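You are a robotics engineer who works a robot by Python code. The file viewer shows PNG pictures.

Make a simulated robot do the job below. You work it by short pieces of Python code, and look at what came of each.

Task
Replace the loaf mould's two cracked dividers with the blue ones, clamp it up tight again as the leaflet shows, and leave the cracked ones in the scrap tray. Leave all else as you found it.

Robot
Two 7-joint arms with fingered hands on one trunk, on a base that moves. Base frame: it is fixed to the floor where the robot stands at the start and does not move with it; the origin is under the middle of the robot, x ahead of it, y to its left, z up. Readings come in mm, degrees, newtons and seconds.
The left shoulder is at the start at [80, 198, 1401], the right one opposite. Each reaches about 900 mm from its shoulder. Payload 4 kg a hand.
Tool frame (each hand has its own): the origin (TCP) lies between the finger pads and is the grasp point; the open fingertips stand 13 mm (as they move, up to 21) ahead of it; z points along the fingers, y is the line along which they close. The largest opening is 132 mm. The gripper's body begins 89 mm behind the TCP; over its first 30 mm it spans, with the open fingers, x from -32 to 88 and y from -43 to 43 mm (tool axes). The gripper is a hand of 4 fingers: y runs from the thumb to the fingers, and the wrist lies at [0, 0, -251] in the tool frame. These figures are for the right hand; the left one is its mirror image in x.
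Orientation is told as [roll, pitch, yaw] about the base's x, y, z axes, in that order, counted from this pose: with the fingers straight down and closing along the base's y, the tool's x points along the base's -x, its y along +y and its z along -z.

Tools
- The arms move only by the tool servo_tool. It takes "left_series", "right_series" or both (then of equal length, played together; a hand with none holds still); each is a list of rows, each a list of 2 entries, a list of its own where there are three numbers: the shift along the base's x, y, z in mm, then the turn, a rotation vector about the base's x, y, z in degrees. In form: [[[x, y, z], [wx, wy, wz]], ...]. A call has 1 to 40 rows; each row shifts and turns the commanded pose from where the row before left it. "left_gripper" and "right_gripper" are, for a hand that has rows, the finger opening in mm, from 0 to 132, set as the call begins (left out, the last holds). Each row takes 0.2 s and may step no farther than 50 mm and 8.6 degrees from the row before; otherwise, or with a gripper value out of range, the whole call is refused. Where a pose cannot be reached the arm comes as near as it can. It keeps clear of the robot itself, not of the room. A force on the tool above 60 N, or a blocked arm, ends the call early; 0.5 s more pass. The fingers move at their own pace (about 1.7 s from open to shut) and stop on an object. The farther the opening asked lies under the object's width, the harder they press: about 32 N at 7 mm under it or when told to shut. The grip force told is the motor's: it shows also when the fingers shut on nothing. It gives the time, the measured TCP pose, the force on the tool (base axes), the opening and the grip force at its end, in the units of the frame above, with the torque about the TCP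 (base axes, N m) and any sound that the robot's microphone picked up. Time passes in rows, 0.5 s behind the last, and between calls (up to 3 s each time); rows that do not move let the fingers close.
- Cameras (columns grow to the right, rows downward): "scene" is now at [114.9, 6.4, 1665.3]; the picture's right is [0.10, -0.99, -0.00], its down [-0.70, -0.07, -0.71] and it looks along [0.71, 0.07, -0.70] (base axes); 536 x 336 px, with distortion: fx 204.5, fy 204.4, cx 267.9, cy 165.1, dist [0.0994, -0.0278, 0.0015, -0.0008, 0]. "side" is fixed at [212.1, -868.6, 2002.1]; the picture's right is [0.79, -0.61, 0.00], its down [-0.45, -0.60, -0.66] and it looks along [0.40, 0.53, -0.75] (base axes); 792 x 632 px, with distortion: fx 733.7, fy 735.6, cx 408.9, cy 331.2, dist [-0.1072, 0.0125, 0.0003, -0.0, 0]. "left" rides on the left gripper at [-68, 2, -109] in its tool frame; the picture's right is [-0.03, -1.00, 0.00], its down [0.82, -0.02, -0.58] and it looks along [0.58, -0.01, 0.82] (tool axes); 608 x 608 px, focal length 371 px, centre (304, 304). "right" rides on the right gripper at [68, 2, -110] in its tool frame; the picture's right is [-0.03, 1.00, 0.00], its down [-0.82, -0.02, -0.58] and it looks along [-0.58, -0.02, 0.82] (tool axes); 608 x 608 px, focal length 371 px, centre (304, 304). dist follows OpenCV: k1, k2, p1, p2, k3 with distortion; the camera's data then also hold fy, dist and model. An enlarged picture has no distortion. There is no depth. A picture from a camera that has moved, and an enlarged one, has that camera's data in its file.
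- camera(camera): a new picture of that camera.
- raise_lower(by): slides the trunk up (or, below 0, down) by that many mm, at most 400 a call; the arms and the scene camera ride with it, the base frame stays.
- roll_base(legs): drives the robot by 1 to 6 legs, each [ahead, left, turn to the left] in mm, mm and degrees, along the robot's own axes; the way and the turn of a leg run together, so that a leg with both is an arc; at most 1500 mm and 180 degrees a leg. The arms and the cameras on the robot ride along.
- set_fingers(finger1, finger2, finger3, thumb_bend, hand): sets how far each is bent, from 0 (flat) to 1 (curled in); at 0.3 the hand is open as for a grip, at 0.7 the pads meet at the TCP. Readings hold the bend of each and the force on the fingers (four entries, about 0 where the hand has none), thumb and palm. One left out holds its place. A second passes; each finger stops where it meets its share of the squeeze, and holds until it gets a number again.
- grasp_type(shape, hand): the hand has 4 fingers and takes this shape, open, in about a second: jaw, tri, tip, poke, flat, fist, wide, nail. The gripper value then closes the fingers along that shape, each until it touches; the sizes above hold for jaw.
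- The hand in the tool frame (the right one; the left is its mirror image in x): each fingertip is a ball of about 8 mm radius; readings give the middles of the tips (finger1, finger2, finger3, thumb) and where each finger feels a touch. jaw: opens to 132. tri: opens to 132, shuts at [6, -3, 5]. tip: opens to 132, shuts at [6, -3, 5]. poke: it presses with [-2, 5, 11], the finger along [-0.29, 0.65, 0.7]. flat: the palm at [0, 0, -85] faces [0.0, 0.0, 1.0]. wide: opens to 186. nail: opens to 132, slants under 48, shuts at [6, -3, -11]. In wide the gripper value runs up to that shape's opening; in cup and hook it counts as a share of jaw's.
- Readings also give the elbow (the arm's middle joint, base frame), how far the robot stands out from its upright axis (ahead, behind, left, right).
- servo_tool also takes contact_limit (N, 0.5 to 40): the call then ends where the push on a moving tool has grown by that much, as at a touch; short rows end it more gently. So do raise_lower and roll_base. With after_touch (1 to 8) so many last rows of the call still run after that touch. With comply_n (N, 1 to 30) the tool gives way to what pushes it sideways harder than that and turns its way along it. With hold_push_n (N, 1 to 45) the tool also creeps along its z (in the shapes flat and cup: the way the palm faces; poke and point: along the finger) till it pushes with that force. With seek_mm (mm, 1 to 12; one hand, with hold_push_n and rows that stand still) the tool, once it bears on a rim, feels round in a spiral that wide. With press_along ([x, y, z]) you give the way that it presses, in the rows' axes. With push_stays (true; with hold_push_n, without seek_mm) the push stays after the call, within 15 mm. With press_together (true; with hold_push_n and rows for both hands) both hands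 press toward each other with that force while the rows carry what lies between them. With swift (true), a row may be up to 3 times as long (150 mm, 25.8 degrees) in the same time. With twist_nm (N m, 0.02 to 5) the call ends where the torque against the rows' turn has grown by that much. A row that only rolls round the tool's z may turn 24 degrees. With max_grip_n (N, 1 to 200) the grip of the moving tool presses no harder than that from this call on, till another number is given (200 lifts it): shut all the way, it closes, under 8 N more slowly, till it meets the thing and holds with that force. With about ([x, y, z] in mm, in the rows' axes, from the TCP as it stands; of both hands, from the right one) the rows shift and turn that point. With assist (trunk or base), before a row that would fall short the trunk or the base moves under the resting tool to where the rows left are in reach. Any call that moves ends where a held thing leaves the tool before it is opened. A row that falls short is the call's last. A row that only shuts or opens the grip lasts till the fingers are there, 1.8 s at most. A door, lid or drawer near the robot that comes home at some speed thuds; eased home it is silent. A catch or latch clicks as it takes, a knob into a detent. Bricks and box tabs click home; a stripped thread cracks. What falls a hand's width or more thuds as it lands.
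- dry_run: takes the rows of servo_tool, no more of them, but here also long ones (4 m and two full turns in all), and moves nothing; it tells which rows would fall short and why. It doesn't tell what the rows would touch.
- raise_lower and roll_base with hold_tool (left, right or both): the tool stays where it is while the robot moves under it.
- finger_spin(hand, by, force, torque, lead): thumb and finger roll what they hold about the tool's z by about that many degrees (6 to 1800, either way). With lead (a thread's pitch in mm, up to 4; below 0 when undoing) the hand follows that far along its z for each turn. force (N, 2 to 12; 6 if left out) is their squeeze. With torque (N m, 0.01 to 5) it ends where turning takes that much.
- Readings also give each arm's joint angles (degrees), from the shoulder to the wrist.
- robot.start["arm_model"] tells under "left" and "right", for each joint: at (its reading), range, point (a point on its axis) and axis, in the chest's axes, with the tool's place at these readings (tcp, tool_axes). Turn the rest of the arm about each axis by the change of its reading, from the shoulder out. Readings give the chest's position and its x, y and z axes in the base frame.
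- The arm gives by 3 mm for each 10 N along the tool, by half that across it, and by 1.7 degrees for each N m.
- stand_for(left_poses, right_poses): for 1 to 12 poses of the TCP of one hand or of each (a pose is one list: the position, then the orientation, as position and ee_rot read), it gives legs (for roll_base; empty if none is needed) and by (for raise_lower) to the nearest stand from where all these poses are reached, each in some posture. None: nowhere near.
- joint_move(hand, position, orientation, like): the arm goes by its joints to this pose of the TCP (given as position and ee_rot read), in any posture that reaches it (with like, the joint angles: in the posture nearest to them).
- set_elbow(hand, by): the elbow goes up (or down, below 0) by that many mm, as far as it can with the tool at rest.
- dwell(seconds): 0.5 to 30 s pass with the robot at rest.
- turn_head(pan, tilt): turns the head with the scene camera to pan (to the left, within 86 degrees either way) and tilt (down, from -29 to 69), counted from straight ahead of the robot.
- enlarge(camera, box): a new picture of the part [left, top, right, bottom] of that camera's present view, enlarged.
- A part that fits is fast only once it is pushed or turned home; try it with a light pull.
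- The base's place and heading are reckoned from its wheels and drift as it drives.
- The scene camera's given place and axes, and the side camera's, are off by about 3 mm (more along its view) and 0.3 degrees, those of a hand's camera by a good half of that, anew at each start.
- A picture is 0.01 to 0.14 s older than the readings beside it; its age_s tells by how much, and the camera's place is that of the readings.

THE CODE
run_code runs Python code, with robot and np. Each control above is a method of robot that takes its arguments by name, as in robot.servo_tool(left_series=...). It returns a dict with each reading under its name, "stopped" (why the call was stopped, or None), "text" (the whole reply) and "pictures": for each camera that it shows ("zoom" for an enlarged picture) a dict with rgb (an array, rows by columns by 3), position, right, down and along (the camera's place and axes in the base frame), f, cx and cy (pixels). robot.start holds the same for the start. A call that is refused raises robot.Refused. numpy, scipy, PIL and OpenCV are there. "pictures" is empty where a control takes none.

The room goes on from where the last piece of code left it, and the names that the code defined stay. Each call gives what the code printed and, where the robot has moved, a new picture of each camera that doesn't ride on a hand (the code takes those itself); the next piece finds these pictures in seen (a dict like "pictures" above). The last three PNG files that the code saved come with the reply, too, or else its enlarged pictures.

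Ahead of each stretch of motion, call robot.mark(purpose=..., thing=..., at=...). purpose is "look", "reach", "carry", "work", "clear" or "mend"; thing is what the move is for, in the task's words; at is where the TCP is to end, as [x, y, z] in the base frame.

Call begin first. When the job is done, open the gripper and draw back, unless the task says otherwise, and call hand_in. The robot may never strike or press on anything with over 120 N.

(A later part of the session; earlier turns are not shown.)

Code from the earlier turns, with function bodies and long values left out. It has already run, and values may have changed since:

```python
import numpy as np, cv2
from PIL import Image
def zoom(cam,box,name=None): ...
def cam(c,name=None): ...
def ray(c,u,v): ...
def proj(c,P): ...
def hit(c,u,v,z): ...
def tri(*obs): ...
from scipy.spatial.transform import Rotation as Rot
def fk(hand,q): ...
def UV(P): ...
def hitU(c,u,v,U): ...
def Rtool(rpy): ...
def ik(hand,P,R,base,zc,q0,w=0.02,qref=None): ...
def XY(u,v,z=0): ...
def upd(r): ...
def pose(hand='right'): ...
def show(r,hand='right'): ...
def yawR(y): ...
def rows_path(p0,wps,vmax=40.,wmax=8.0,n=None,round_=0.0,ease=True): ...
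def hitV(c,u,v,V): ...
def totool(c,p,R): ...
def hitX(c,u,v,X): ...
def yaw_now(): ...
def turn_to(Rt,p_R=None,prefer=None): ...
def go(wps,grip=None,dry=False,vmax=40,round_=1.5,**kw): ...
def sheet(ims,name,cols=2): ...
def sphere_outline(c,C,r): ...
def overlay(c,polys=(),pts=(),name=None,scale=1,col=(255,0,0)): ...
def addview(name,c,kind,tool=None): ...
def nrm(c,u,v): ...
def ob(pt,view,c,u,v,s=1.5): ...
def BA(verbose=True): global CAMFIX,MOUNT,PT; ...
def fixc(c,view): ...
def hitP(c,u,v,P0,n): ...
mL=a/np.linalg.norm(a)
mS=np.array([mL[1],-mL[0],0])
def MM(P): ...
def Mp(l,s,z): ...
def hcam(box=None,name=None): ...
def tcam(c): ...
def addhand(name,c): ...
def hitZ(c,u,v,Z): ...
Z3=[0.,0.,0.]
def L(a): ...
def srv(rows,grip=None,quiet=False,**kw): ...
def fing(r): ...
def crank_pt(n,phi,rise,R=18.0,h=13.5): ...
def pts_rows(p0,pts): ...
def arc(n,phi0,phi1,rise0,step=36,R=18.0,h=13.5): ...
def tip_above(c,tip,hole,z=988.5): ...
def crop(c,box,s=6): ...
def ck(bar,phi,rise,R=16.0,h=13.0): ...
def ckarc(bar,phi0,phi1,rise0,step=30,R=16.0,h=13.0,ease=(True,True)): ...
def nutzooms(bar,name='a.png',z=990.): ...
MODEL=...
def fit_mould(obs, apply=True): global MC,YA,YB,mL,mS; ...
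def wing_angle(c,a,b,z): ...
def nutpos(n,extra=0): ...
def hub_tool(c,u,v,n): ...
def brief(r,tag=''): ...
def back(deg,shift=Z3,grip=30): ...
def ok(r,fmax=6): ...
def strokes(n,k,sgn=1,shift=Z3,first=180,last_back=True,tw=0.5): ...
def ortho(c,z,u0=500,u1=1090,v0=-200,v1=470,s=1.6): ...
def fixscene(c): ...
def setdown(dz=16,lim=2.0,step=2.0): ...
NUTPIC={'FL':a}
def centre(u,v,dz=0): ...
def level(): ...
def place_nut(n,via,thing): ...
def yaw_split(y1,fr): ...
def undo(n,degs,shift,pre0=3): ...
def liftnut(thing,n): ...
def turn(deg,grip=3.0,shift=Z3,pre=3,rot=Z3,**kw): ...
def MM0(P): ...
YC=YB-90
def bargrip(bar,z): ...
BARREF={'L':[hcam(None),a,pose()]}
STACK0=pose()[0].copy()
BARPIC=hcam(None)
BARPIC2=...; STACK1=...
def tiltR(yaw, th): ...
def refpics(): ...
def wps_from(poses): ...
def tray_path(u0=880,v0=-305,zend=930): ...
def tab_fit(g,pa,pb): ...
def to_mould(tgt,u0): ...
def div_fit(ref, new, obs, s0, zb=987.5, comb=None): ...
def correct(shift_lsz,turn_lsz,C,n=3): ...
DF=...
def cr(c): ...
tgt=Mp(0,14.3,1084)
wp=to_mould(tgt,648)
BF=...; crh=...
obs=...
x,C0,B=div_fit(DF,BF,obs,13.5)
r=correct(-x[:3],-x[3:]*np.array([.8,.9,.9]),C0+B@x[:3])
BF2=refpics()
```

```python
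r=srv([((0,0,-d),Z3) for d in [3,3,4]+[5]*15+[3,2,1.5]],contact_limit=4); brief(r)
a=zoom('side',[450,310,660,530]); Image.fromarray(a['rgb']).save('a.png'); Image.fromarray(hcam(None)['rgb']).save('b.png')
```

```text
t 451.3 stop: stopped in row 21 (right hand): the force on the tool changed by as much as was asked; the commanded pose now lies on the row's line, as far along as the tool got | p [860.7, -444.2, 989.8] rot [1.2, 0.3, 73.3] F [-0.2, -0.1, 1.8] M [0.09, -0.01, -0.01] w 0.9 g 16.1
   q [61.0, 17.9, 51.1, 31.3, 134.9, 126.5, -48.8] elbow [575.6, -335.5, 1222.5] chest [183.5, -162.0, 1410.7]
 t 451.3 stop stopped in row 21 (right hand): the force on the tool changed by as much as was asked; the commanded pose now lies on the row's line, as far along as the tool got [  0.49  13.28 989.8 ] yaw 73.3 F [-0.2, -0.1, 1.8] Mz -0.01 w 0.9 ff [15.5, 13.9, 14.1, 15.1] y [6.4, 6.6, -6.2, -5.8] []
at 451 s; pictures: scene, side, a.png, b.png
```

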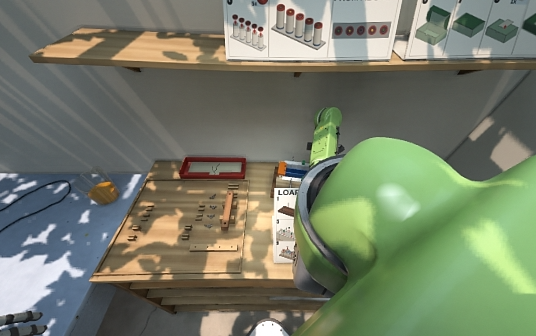

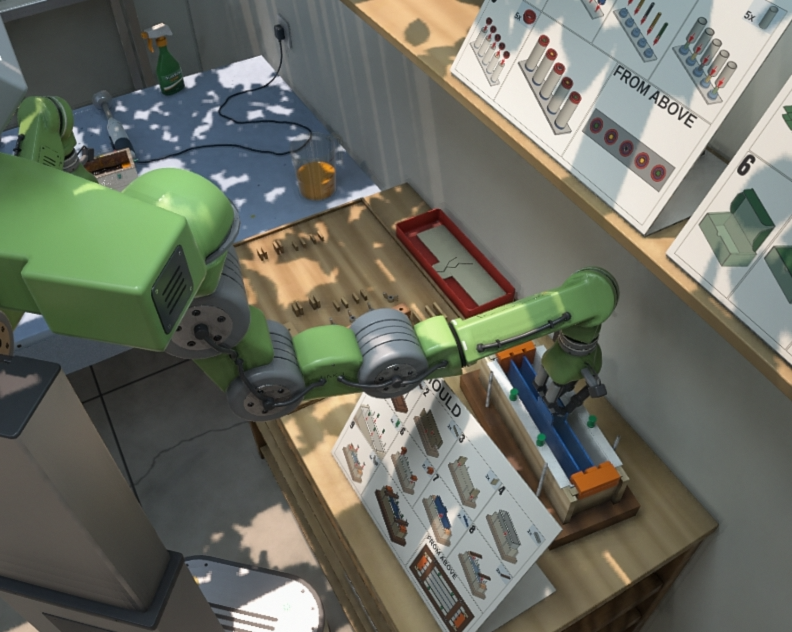

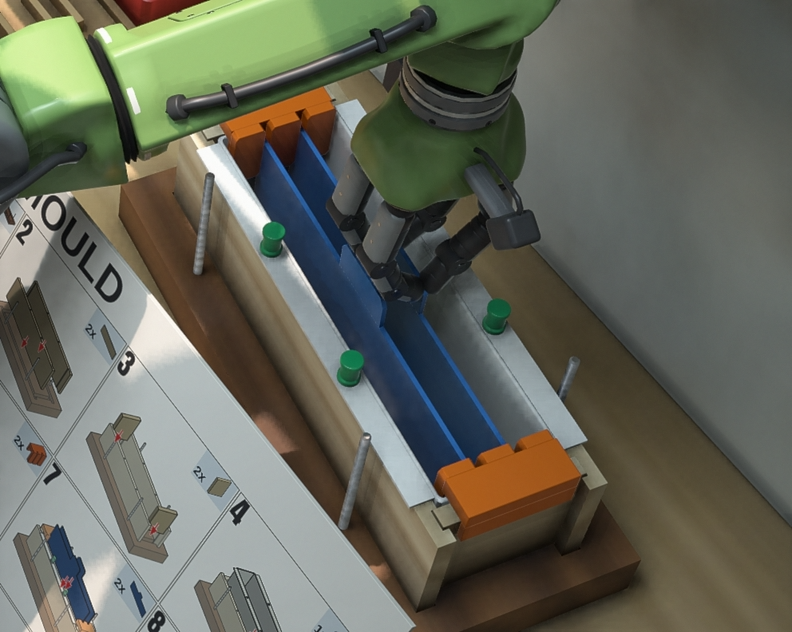

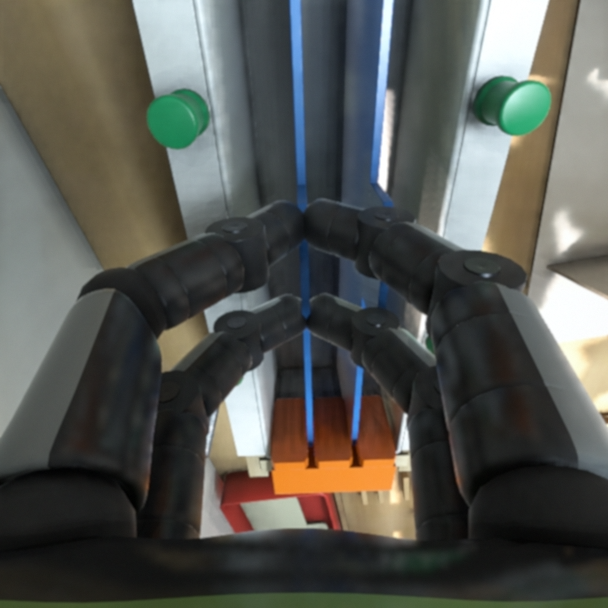

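```python
p=pose()[0]; robot.mark(purpose='clear',thing='second blue divider',at=L(p+[0,0,36]))
r=srv([(0.6*mS,Z3),(0.6*mS,Z3),((0,0,3),Z3),((0,0,7),Z3),((0,0,11),Z3),((0,0,14),Z3)],grip=8); brief(r)
a=zoom('side',[450,310,660,530],'a.png'); h=hcam([205,330,405,530],'b.png'); s=zoom('side',[550,425,640,500],'c.png')
```

```text
t 453.6 stop: None | p [862.1, -444.8, 1026.0] rot [1.0, 0.4, 73.3] F [0.9, -0.7, -0.2] M [-0.01, 0.03, -0.01] w 9.2 g 0.1
   q [61.1, 17.9, 56.4, 29.6, 131.0, 132.4, -52.7] elbow [577.8, -338.9, 1240.4] chest [183.3, -161.9, 1410.7]
 t 453.6 stop None [   0.3    14.79 1026.  ] yaw 73.3 F [0.9, -0.7, -0.2] Mz -0.01 w 9.2 ff [0.1, 0.0, 0.0, 0.0] y [12.2, 11.9, -11.7, -12.6] []
at 454 s; pictures: scene, side, a.png, b.png, c.png
```

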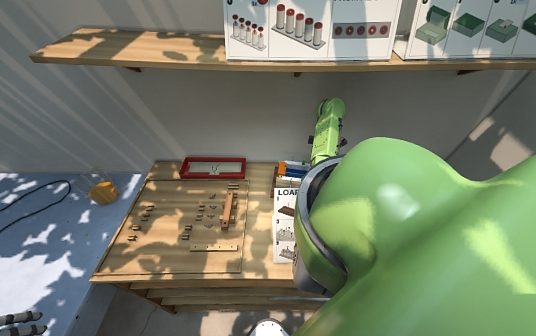

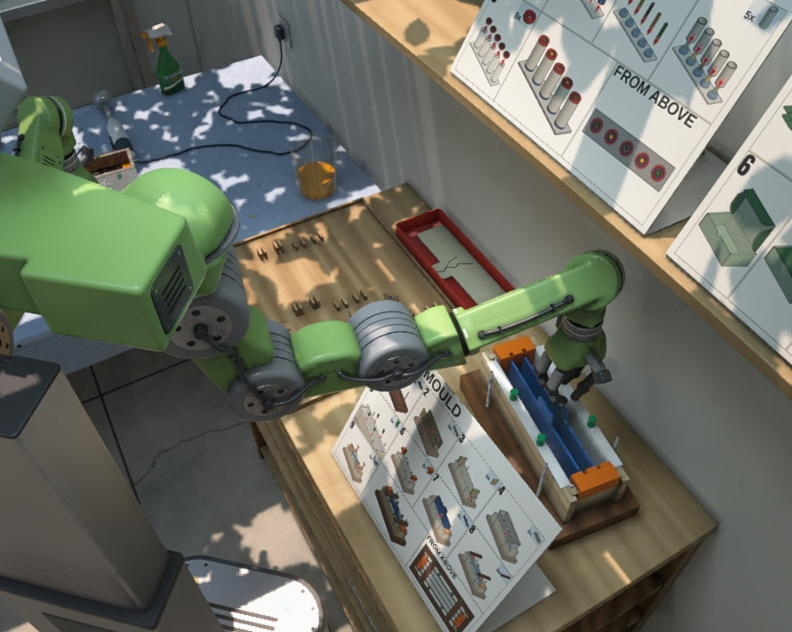

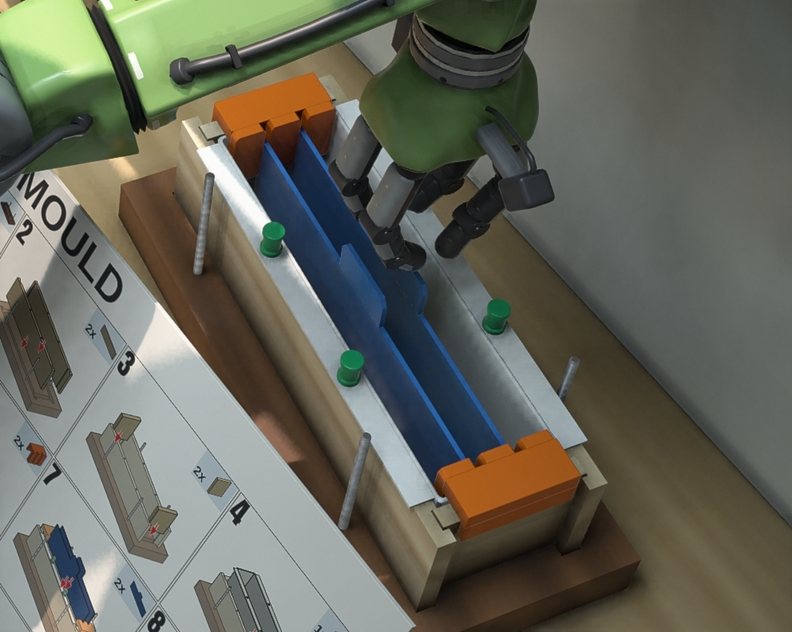

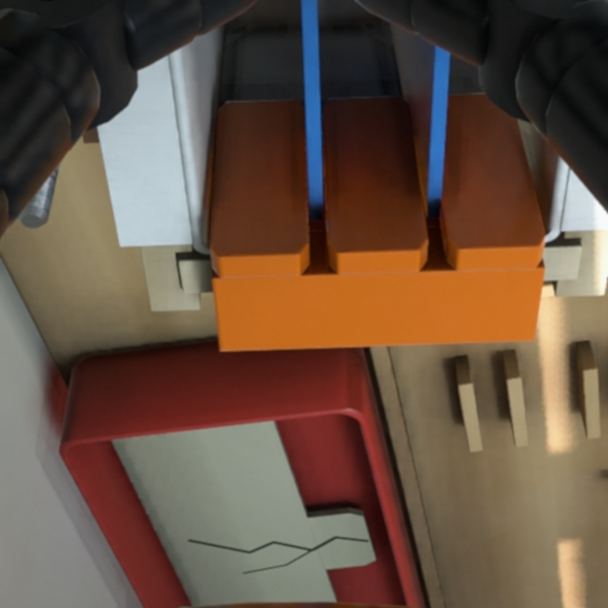

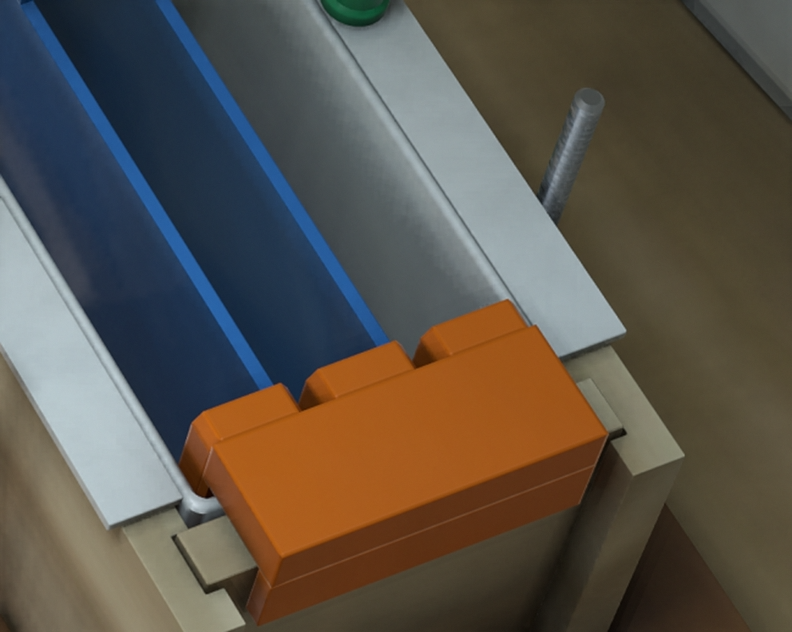

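```python
print(type(BARPIC),type(BARPIC2), UV(STACK0[0]) if isinstance(STACK0,tuple) else STACK0, UV(STACK1[0]) if isinstance(STACK1,tuple) else STACK1)
def desc(o):
    if isinstance(o,dict): return ('cam',o['rgb'].shape,o['f']) if 'rgb' in o else {k:desc(v) for k,v in o.items()}
    if isinstance(o,(list,tuple)): return [desc(v) for v in o]
    return getattr(o,'shape',o)
print(desc(BARPIC),desc(BARPIC2),desc(BARREF),desc(NUTPIC))
for k in 'LR': print(k,MM(BARREF[k][2][0]),Rot.from_matrix(BARREF[k][2][1]@yawR(YC).T).as_rotvec(degrees=True), MM(BARREF[k][3]['tool'][0]))
sheet([BARREF['R'][0]['rgb'],BARREF['R'][1]['rgb'],BARREF['R'][3]['rgb'],BARREF['L'][0]['rgb'],BARREF['L'][1]['rgb'],BARREF['L'][3]['rgb']],'a.png',3)
s=zoom('side',[320,280,440,380],'b.png')
```

```text
<class 'dict'> <class 'dict'> [683.4 -40.1 910.9] [683.1 -40.7 924.1]
('cam', (608, 608, 3), 370.9) ('cam', (608, 608, 3), 370.9) {'L': [('cam', (608, 608, 3), 370.9), ('cam', (608, 608, 3), 939.7), [(3,), (3, 3)], ('cam', (608, 608, 3), 370.9)], 'R': [('cam', (608, 608, 3), 370.9), ('cam', (608, 608, 3), 939.7), [(3,), (3, 3)], ('cam', (608, 608, 3), 370.9)]} {'FL': ('cam', (608, 608, 3), 1127.6), 'NL': ('cam', (608, 608, 3), 1127.6), 'FR': ('cam', (608, 608, 3), 1127.6), 'NR': ('cam', (608, 608, 3), 1127.6)}
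L [101.41 -59.93 981.5 ] [-0.4  -0.3  -0.27] [ 102.61  -61.53 1017.6 ]
R [-98.9 -61.8 980.1] [ 0.07 -0.12  0.03] [ -97.99  -63.   1015.6 ]
at 454 s; pictures: a.png, b.png
```

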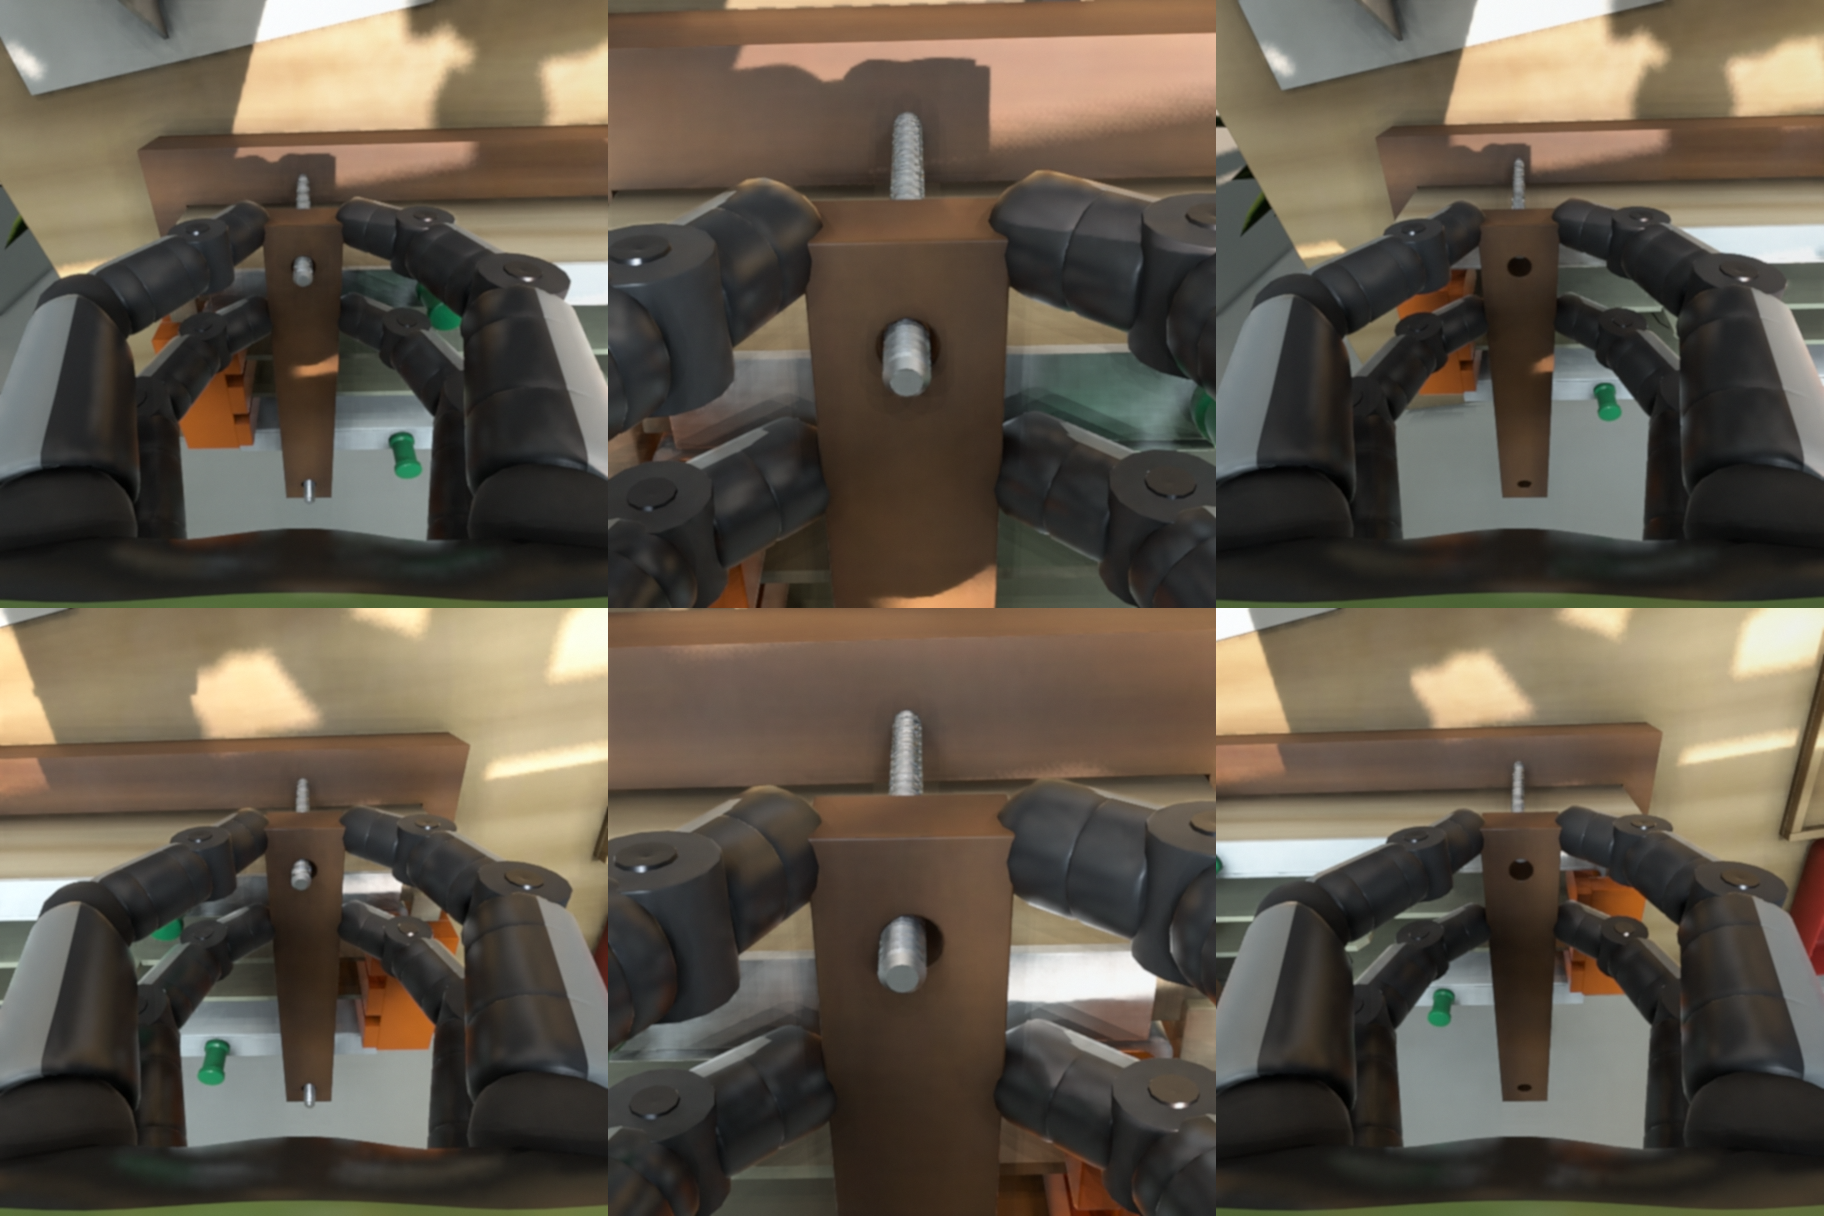

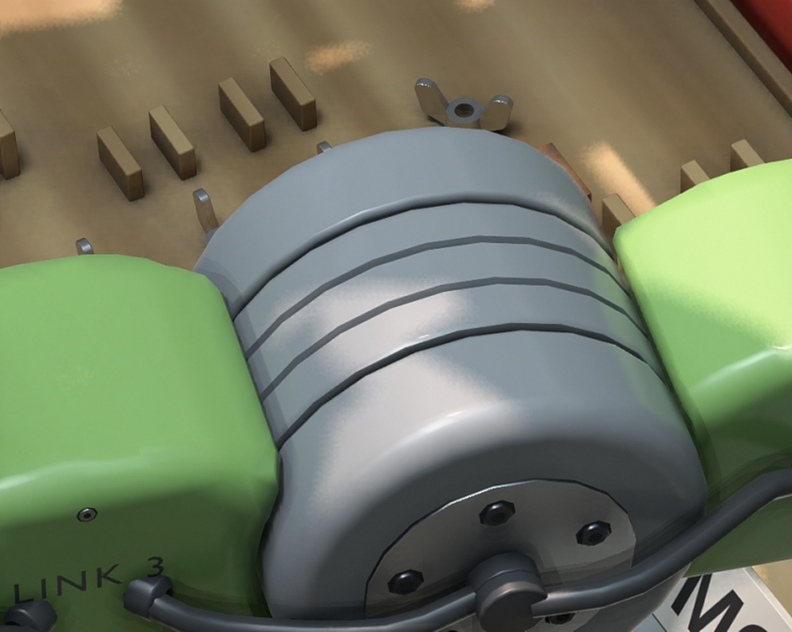

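```python
S1=np.array(STACK1,float); print(UV(S1))
wp=wps_from([(XY(880,-230,1035),yawR(55)),(XY(845,-95,1025),yawR(28)),(XY(725,35,995),yawR(-3)),(S1+[0,0,40],yawR(-7.4)),(S1+[0,0,22],yawR(-7.4))])
if go(wp,dry=True,vmax=40,round_=.8):
    robot.mark(purpose='reach',thing='clamp bar (top of stack)',at=L(S1))
    r=go(wp,grip=35,vmax=40,round_=.8); print(UV(pose()[0]))
    g=hcam([185,130,425,370],'a.png'); gf=hcam(None); sheet([gf['rgb'],BARPIC2['rgb']],'b.png',2); print(UV(BARPIC2['tool'][0]))
```

```text
[682.48  50.   924.1 ]
every row is in reach
t 457.6 stop: None | p [682.8, -40.6, 945.2] rot [-0.4, -0.1, -7.3] F [0.7, 0.0, -0.3] M [0.01, 0.04, 0.0] w 36.2 g 0.0
   q [5.4, -11.2, 41.4, 80.6, 122.9, 143.7, 75.7] elbow [437.6, -212.2, 1127.6] chest [182.7, -158.8, 1415.5]
[682.17  50.06 945.2 ]
[683.21  50.6  948.7 ]
at 458 s; pictures: scene, side, a.png, b.png
```

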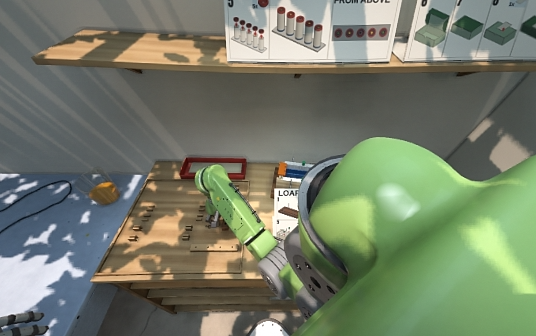

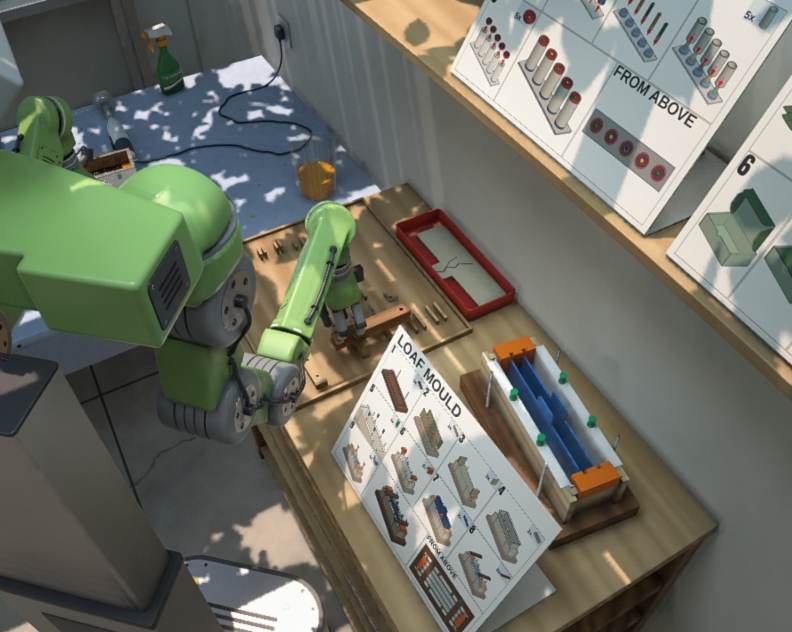

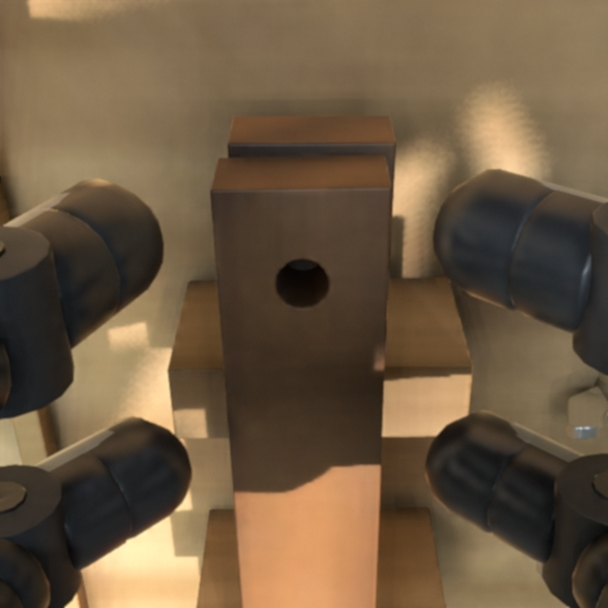

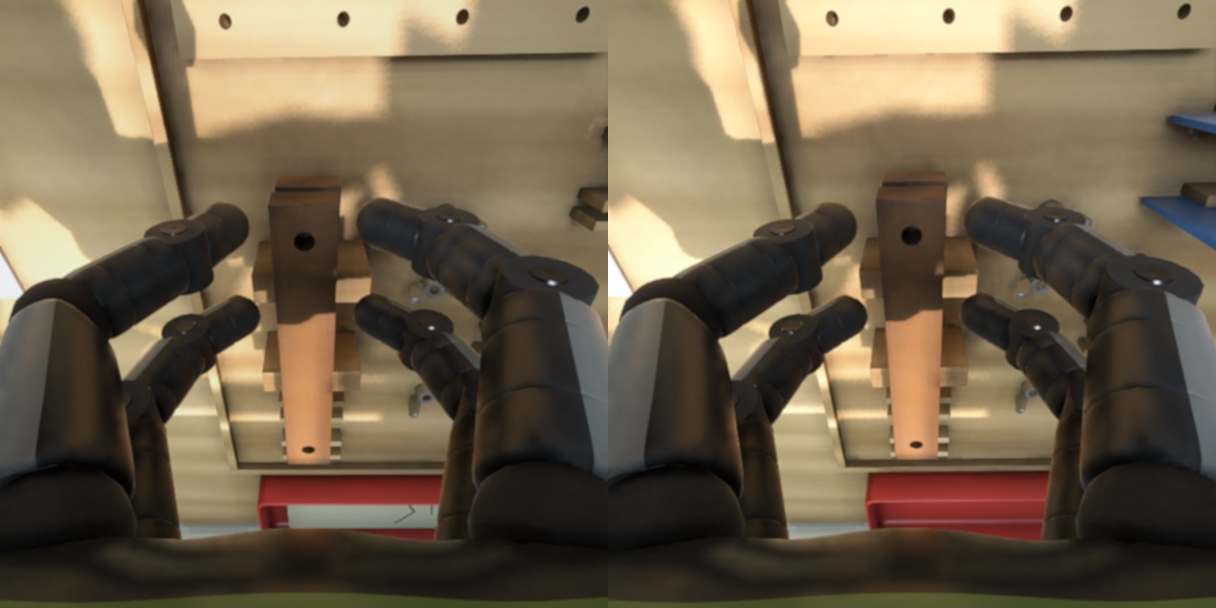

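```python
def bar_fit(g,gf,cl,cr_,hole,fhole,z=None):
    T=tcam(g); Tf=tcam(gf); zs=np.linspace(-8,35,431)
    w=[np.linalg.norm(hitZ(T,*cl,z_)-hitZ(T,*cr_,z_)) for z_ in zs]
    ln=[np.linalg.norm(hitZ(T,*hole,z_)-hitZ(Tf,*fhole,z_)) for z_ in zs]
    zl=float(np.interp(136,ln,zs)); 
    if z is None: z=zl
    a,b,h,fh=hitZ(T,*cl,z),hitZ(T,*cr_,z),hitZ(T,*hole,z),hitZ(Tf,*fhole,z)
    print('z by length',round(zl,2),'width',round(np.linalg.norm(a-b),2),'end',(a+b)/2,'hole',h,'far',fh,'yaw',np.degrees(np.arctan2(h[1]-fh[1],h[0]-fh[0])).round(2))
    return (a+b)/2,h,fh
bar_fit(BARREF['R'][1],BARREF['R'][3],(199,246),(400,242),(300,347),(308,484))
bar_fit(BARREF['L'][1],BARREF['L'][3],(203,233),(404,229),(303,335),(308,479.5))
e,h,fh=bar_fit(g,gf,(212,193),(390,189),(302,283),(308,450))
```

```text
z by length 1.09 width 24.8 end [18.92  0.11  1.09] hole [ 4.38 -0.2   1.09] far [-131.62   -1.28    1.09] yaw 0.46
z by length 3.33 width 25.09 end [19.66  0.62  3.33] hole [4.93 0.21 3.33] far [-131.06   -1.26    3.33] yaw 0.62
z by length 22.47 width 25.4 end [17.68  0.19 22.47] hole [ 3.3  -0.01 22.47] far [-132.69   -1.18   22.47] yaw 0.49
at 458 s; pictures: none, as the robot has not moved
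```

```python
p,R=pose()
d=R@np.array([-0.7,0,0])+np.array([0,0,925.0-p[2]]); lv=level()
r=srv([(d*.4,lv*.5),(d*.4,lv*.5),(d*.2,Z3)],quiet=True); brief(r)
r=srv([(Z3,Z3)]*2,grip=0,max_grip_n=16,quiet=True); brief(r); print(UV(pose()[0]))
g=hcam([185,130,425,370]); gf=hcam(None); sheet([g['rgb'],BARREF['R'][1]['rgb'],gf['rgb'],BARREF['R'][3]['rgb']],'a.png',2)
```

```text
t 458.6 stop None [ 340.28 -269.32  924.4 ] yaw -7.4 F [0.0, -0.2, 0.0] Mz -0.01 w 36.2 ff [0.0, 0.0, 0.0, 0.0] y [25.1, 26.1, -25.2, -25.1] []
 t 460.0 stop None [ 339.46 -268.56  925.  ] yaw -7.4 F [1.0, 0.8, 0.0] Mz 0.03 w 22.9 ff [14.0, 13.4, 14.3, 13.3] y [18.7, 19.3, -17.0, -16.5] []
[682.77  50.14 925.  ]
at 460 s; pictures: scene, side, a.png
```

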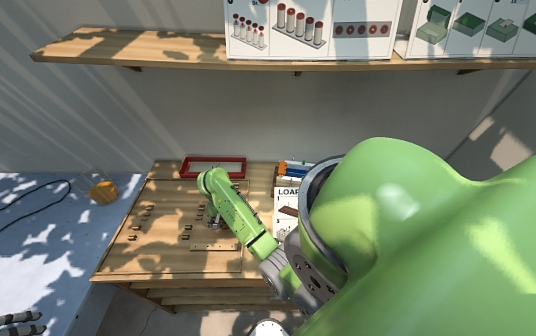

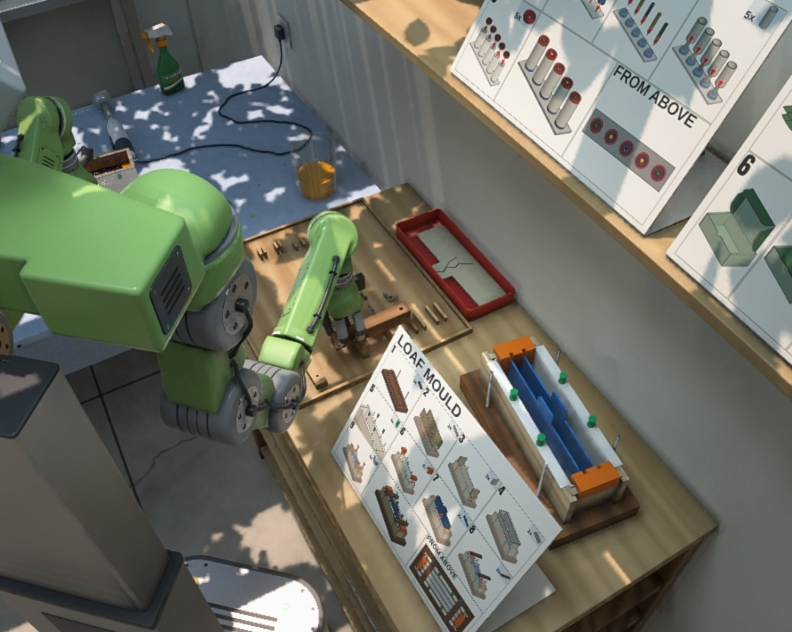

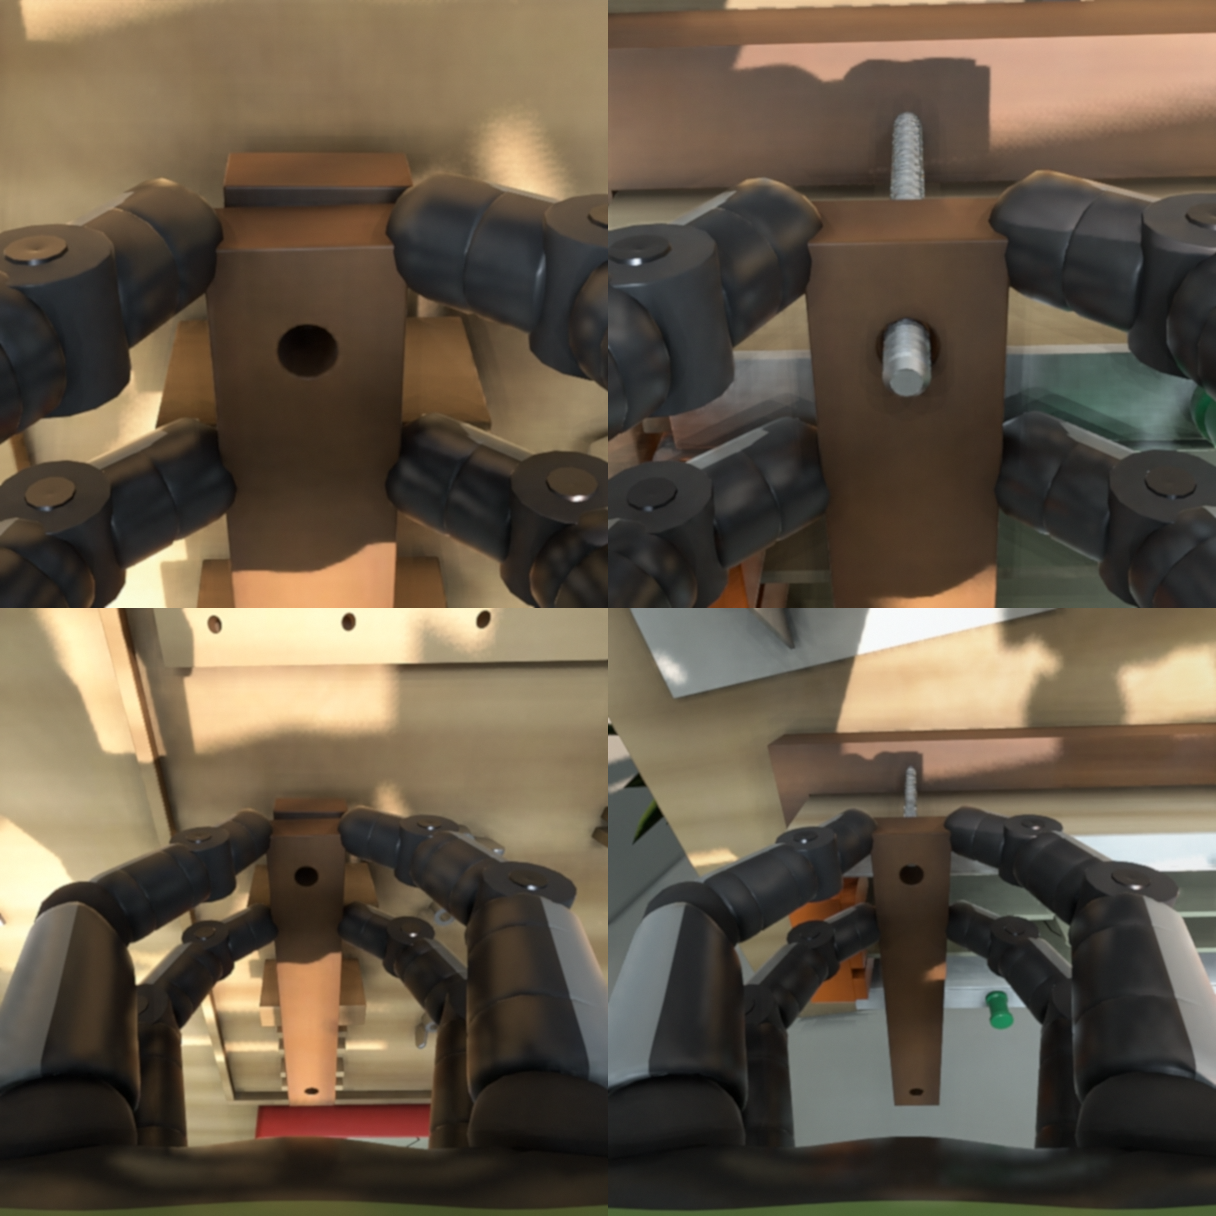

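```python
tgt=Mp(-98.3,-63.5,1012)
robot.mark(purpose='carry',thing='right clamp bar',at=L(Mp(-98.3,-63.5,981.5)))
p=pose()[0]
wp=wps_from([(p+[0,0,35],yawR(-7.4)),(XY(725,35,995),yawR(-8)),(XY(845,-95,1028),yawR(-11)),(XY(842,-300,1033),yawR(-14)),(tgt+[0,0,16]+10*mL+3*mS,yawR(YC)),(tgt,yawR(YC))])
print(UV(tgt))
if go(wp,dry=True,vmax=34,round_=.8):
    r=go(wp,vmax=34,round_=.8); brief(r)
    g=hcam([185,130,425,370]); gf=hcam(None); sheet([g['rgb'],BARREF['R'][1]['rgb'],gf['rgb'],BARREF['R'][3]['rgb']],'a.png',2)
    s=zoom('side',[515,410,645,510],'b.png')
```

```text
[ 821.46 -412.94 1012.  ]
every row is in reach
t 465.1 stop: None | p [759.6, -517.3, 1013.4] rot [0.0, -0.1, -16.1] F [0.1, 0.8, -0.6] M [0.03, 0.01, 0.01] w 22.9 g 16.2
   q [74.1, 2.5, 53.7, 53.7, 125.0, 141.6, 17.4] elbow [508.6, -351.5, 1196.6] chest [182.3, -160.4, 1426.5]
 t 465.1 stop None [ -97.68  -63.71 1013.4 ] yaw -16.1 F [0.1, 0.8, -0.6] Mz 0.01 w 22.9 ff [13.8, 13.2, 13.5, 13.6] y [18.7, 19.3, -17.3, -16.5] []
at 465 s; pictures: scene, side, a.png, b.png
```

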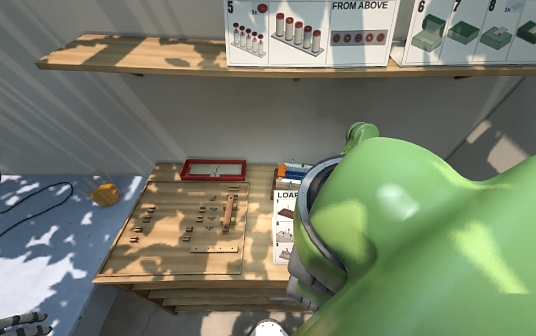

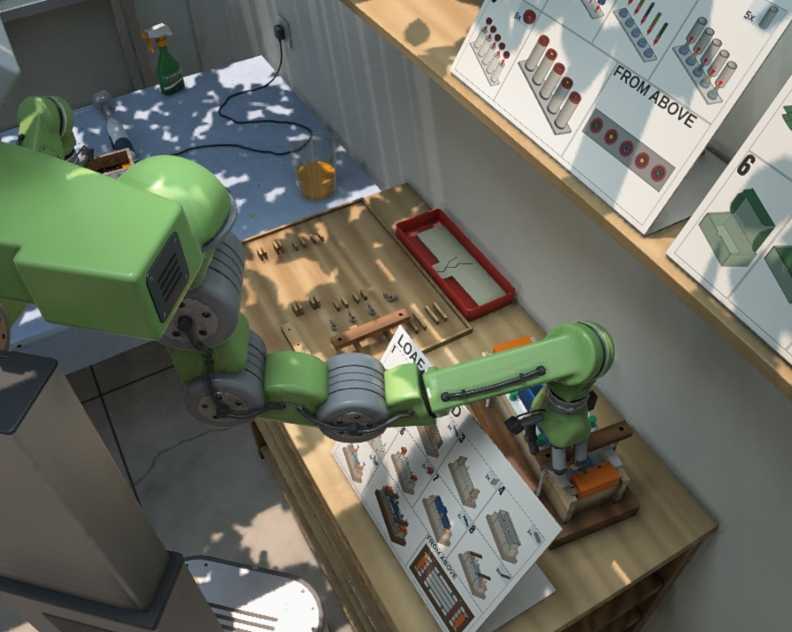

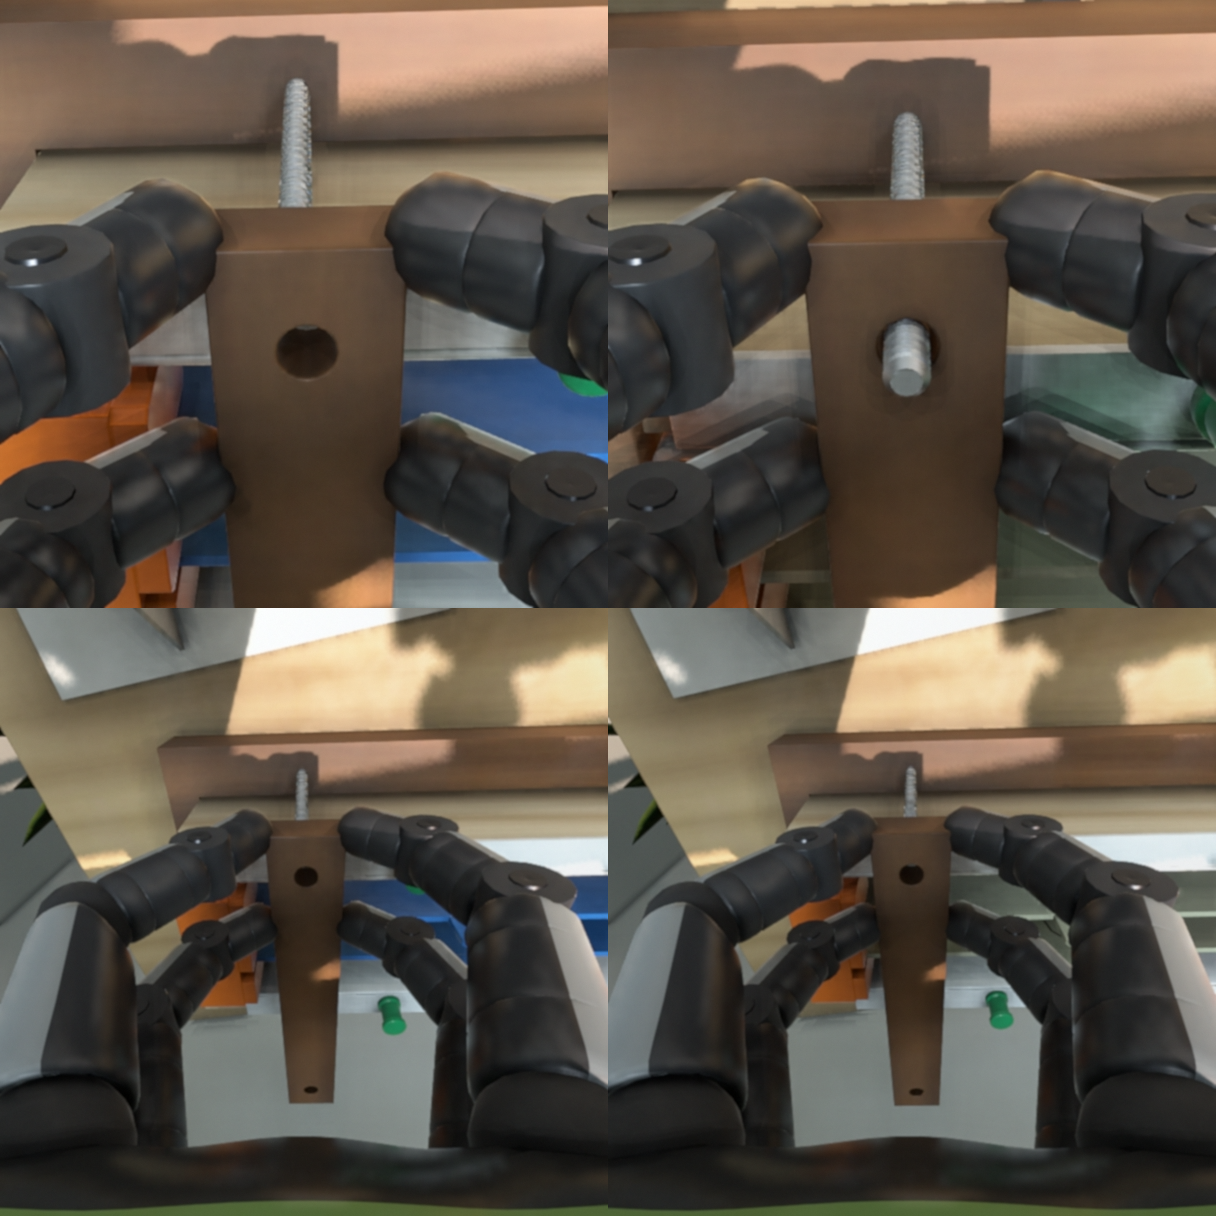

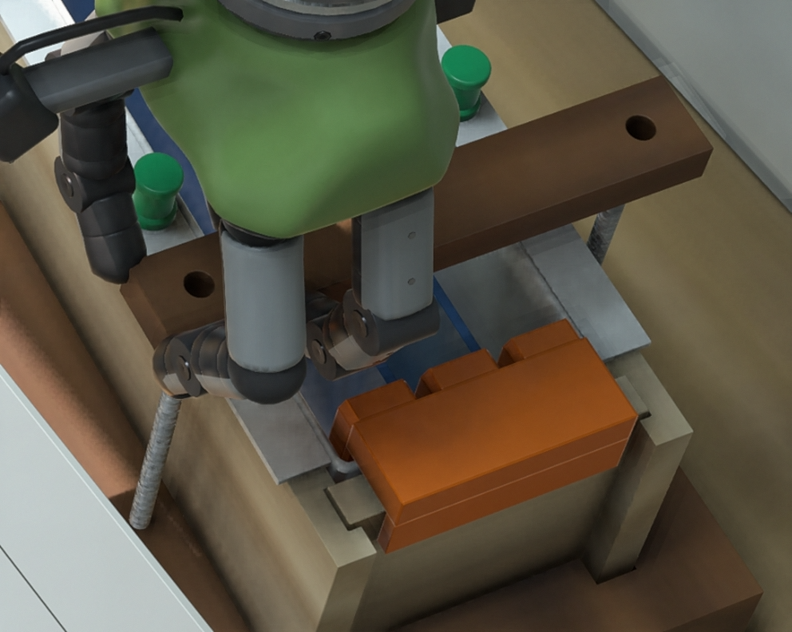

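```python
print(MODEL)
S=fixc(s,'S')
gz=hcam([275,150,335,290]); gz2=hcam([280,455,340,515])
for z in (1011,1012,1013): print(z,MM(hit(S,199,285,z)),MM(hit(S,641,128,z)),'hand',MM(hit(g,307,352,z)),MM(hit(gf,311,482,z)))
print('FR tip',MM(hit(fixc(DF['sR'],'S'),588,99,991.4)))
sheet([gz['rgb'],gz2['rgb']],'a.png',2); Image.fromarray(BF2['sAll']['rgb']).save('b.png')
```

```text
{'FL': (101.3, 68.0, 991.3), 'NL': (101.5, -67.6, 991.3), 'FR': (-97.9, 67.5, 991.3), 'NR': (-97.4, -67.8, 991.3), 'pFL': (49.8, 48.9, 984.4), 'pNL': (49.8, -48.9, 984.4), 'pFR': (-49.8, 48.9, 984.4), 'pNR': (-49.8, -48.9, 984.4)}
1011 [ -97.21  -67.2  1011.  ] [ -98.14   67.77 1011.  ] hand [ -96.98  -66.55 1011.  ] [ -97.48   68.69 1011.  ]
1012 [ -97.7   -67.63 1012.  ] [ -98.64   67.21 1012.  ] hand [ -96.96  -67.13 1012.  ] [ -97.46   66.88 1012.  ]
1013 [ -98.2   -68.06 1013.  ] [ -99.13   66.64 1013.  ] hand [ -96.95  -67.71 1013.  ] [ -97.45   65.07 1013.  ]
FR tip [-99.64  66.13 991.4 ]
at 465 s; pictures: a.png, b.png
```

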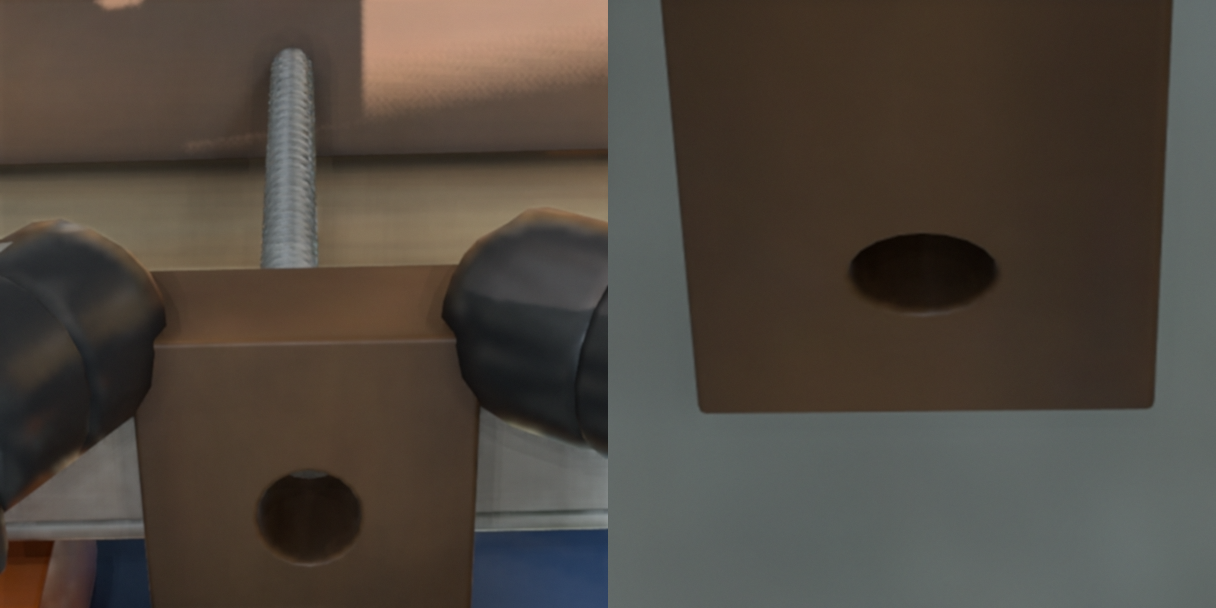

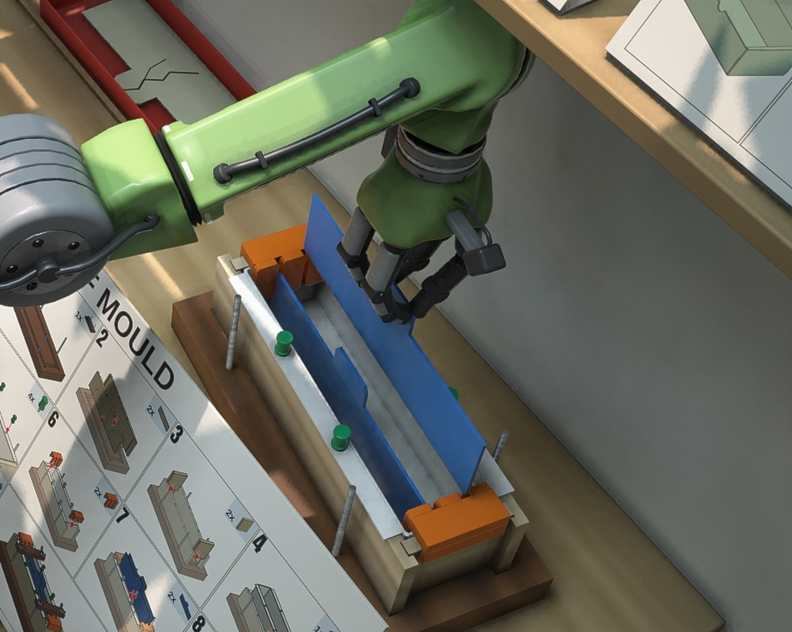

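```python
A=fixc(a,'S')
def crop_at(c,u,v,w=24,k=12): return np.array(Image.fromarray(c['rgb']).crop((u-w,v-w,u+w,v+w)).resize((2*w*k,2*w*k),Image.BICUBIC))
sheet([crop_at(a,366,436),crop_at(a,574,360),crop_at(a,210,177),crop_at(s,199,285),crop_at(s,641,128),crop_at(s,139,520)],'a.png',3)
for n,(u,v) in dict(NR=(366.5,436.5),FR=(574.5,360.5),NL=(210,176.5)).items(): print(n,MM(hit(A,u,v,991.4)))
T=tcam(gz)
for (u,v) in [(291,60),(290,265)]:
    print([MM(hit(gz,u,v,z)) for z in (880,885,890,960,965,970)])
print('hole',MM(hit(gz,309,517,1011.8)),MM(hit(gz2,316,274,1011.8)))
```

```text
NR [-99.78 -68.58 991.4 ]
FR [-99.81  66.31 991.4 ]
NL [ 98.97 -68.67 991.4 ]
[array([-99.34, -66.75, 880.  ]), array([-99.27, -68.07, 885.  ]), array([-99.19, -69.38, 890.  ]), array([-98.13, -87.78, 960.  ]), array([-98.05, -89.09, 965.  ]), array([-97.98, -90.41, 970.  ])]
[array([-100.42,  -35.9 ,  880.  ]), array([-100.32,  -37.85,  885.  ]), array([-100.23,  -39.81,  890.  ]), array([-98.85, -67.18, 960.  ]), array([-98.75, -69.13, 965.  ]), array([-98.66, -71.09, 970.  ])]
hole [ -96.98  -66.98 1011.8 ] [ -97.37   67.27 1011.8 ]
at 465 s; pictures: a.png
```

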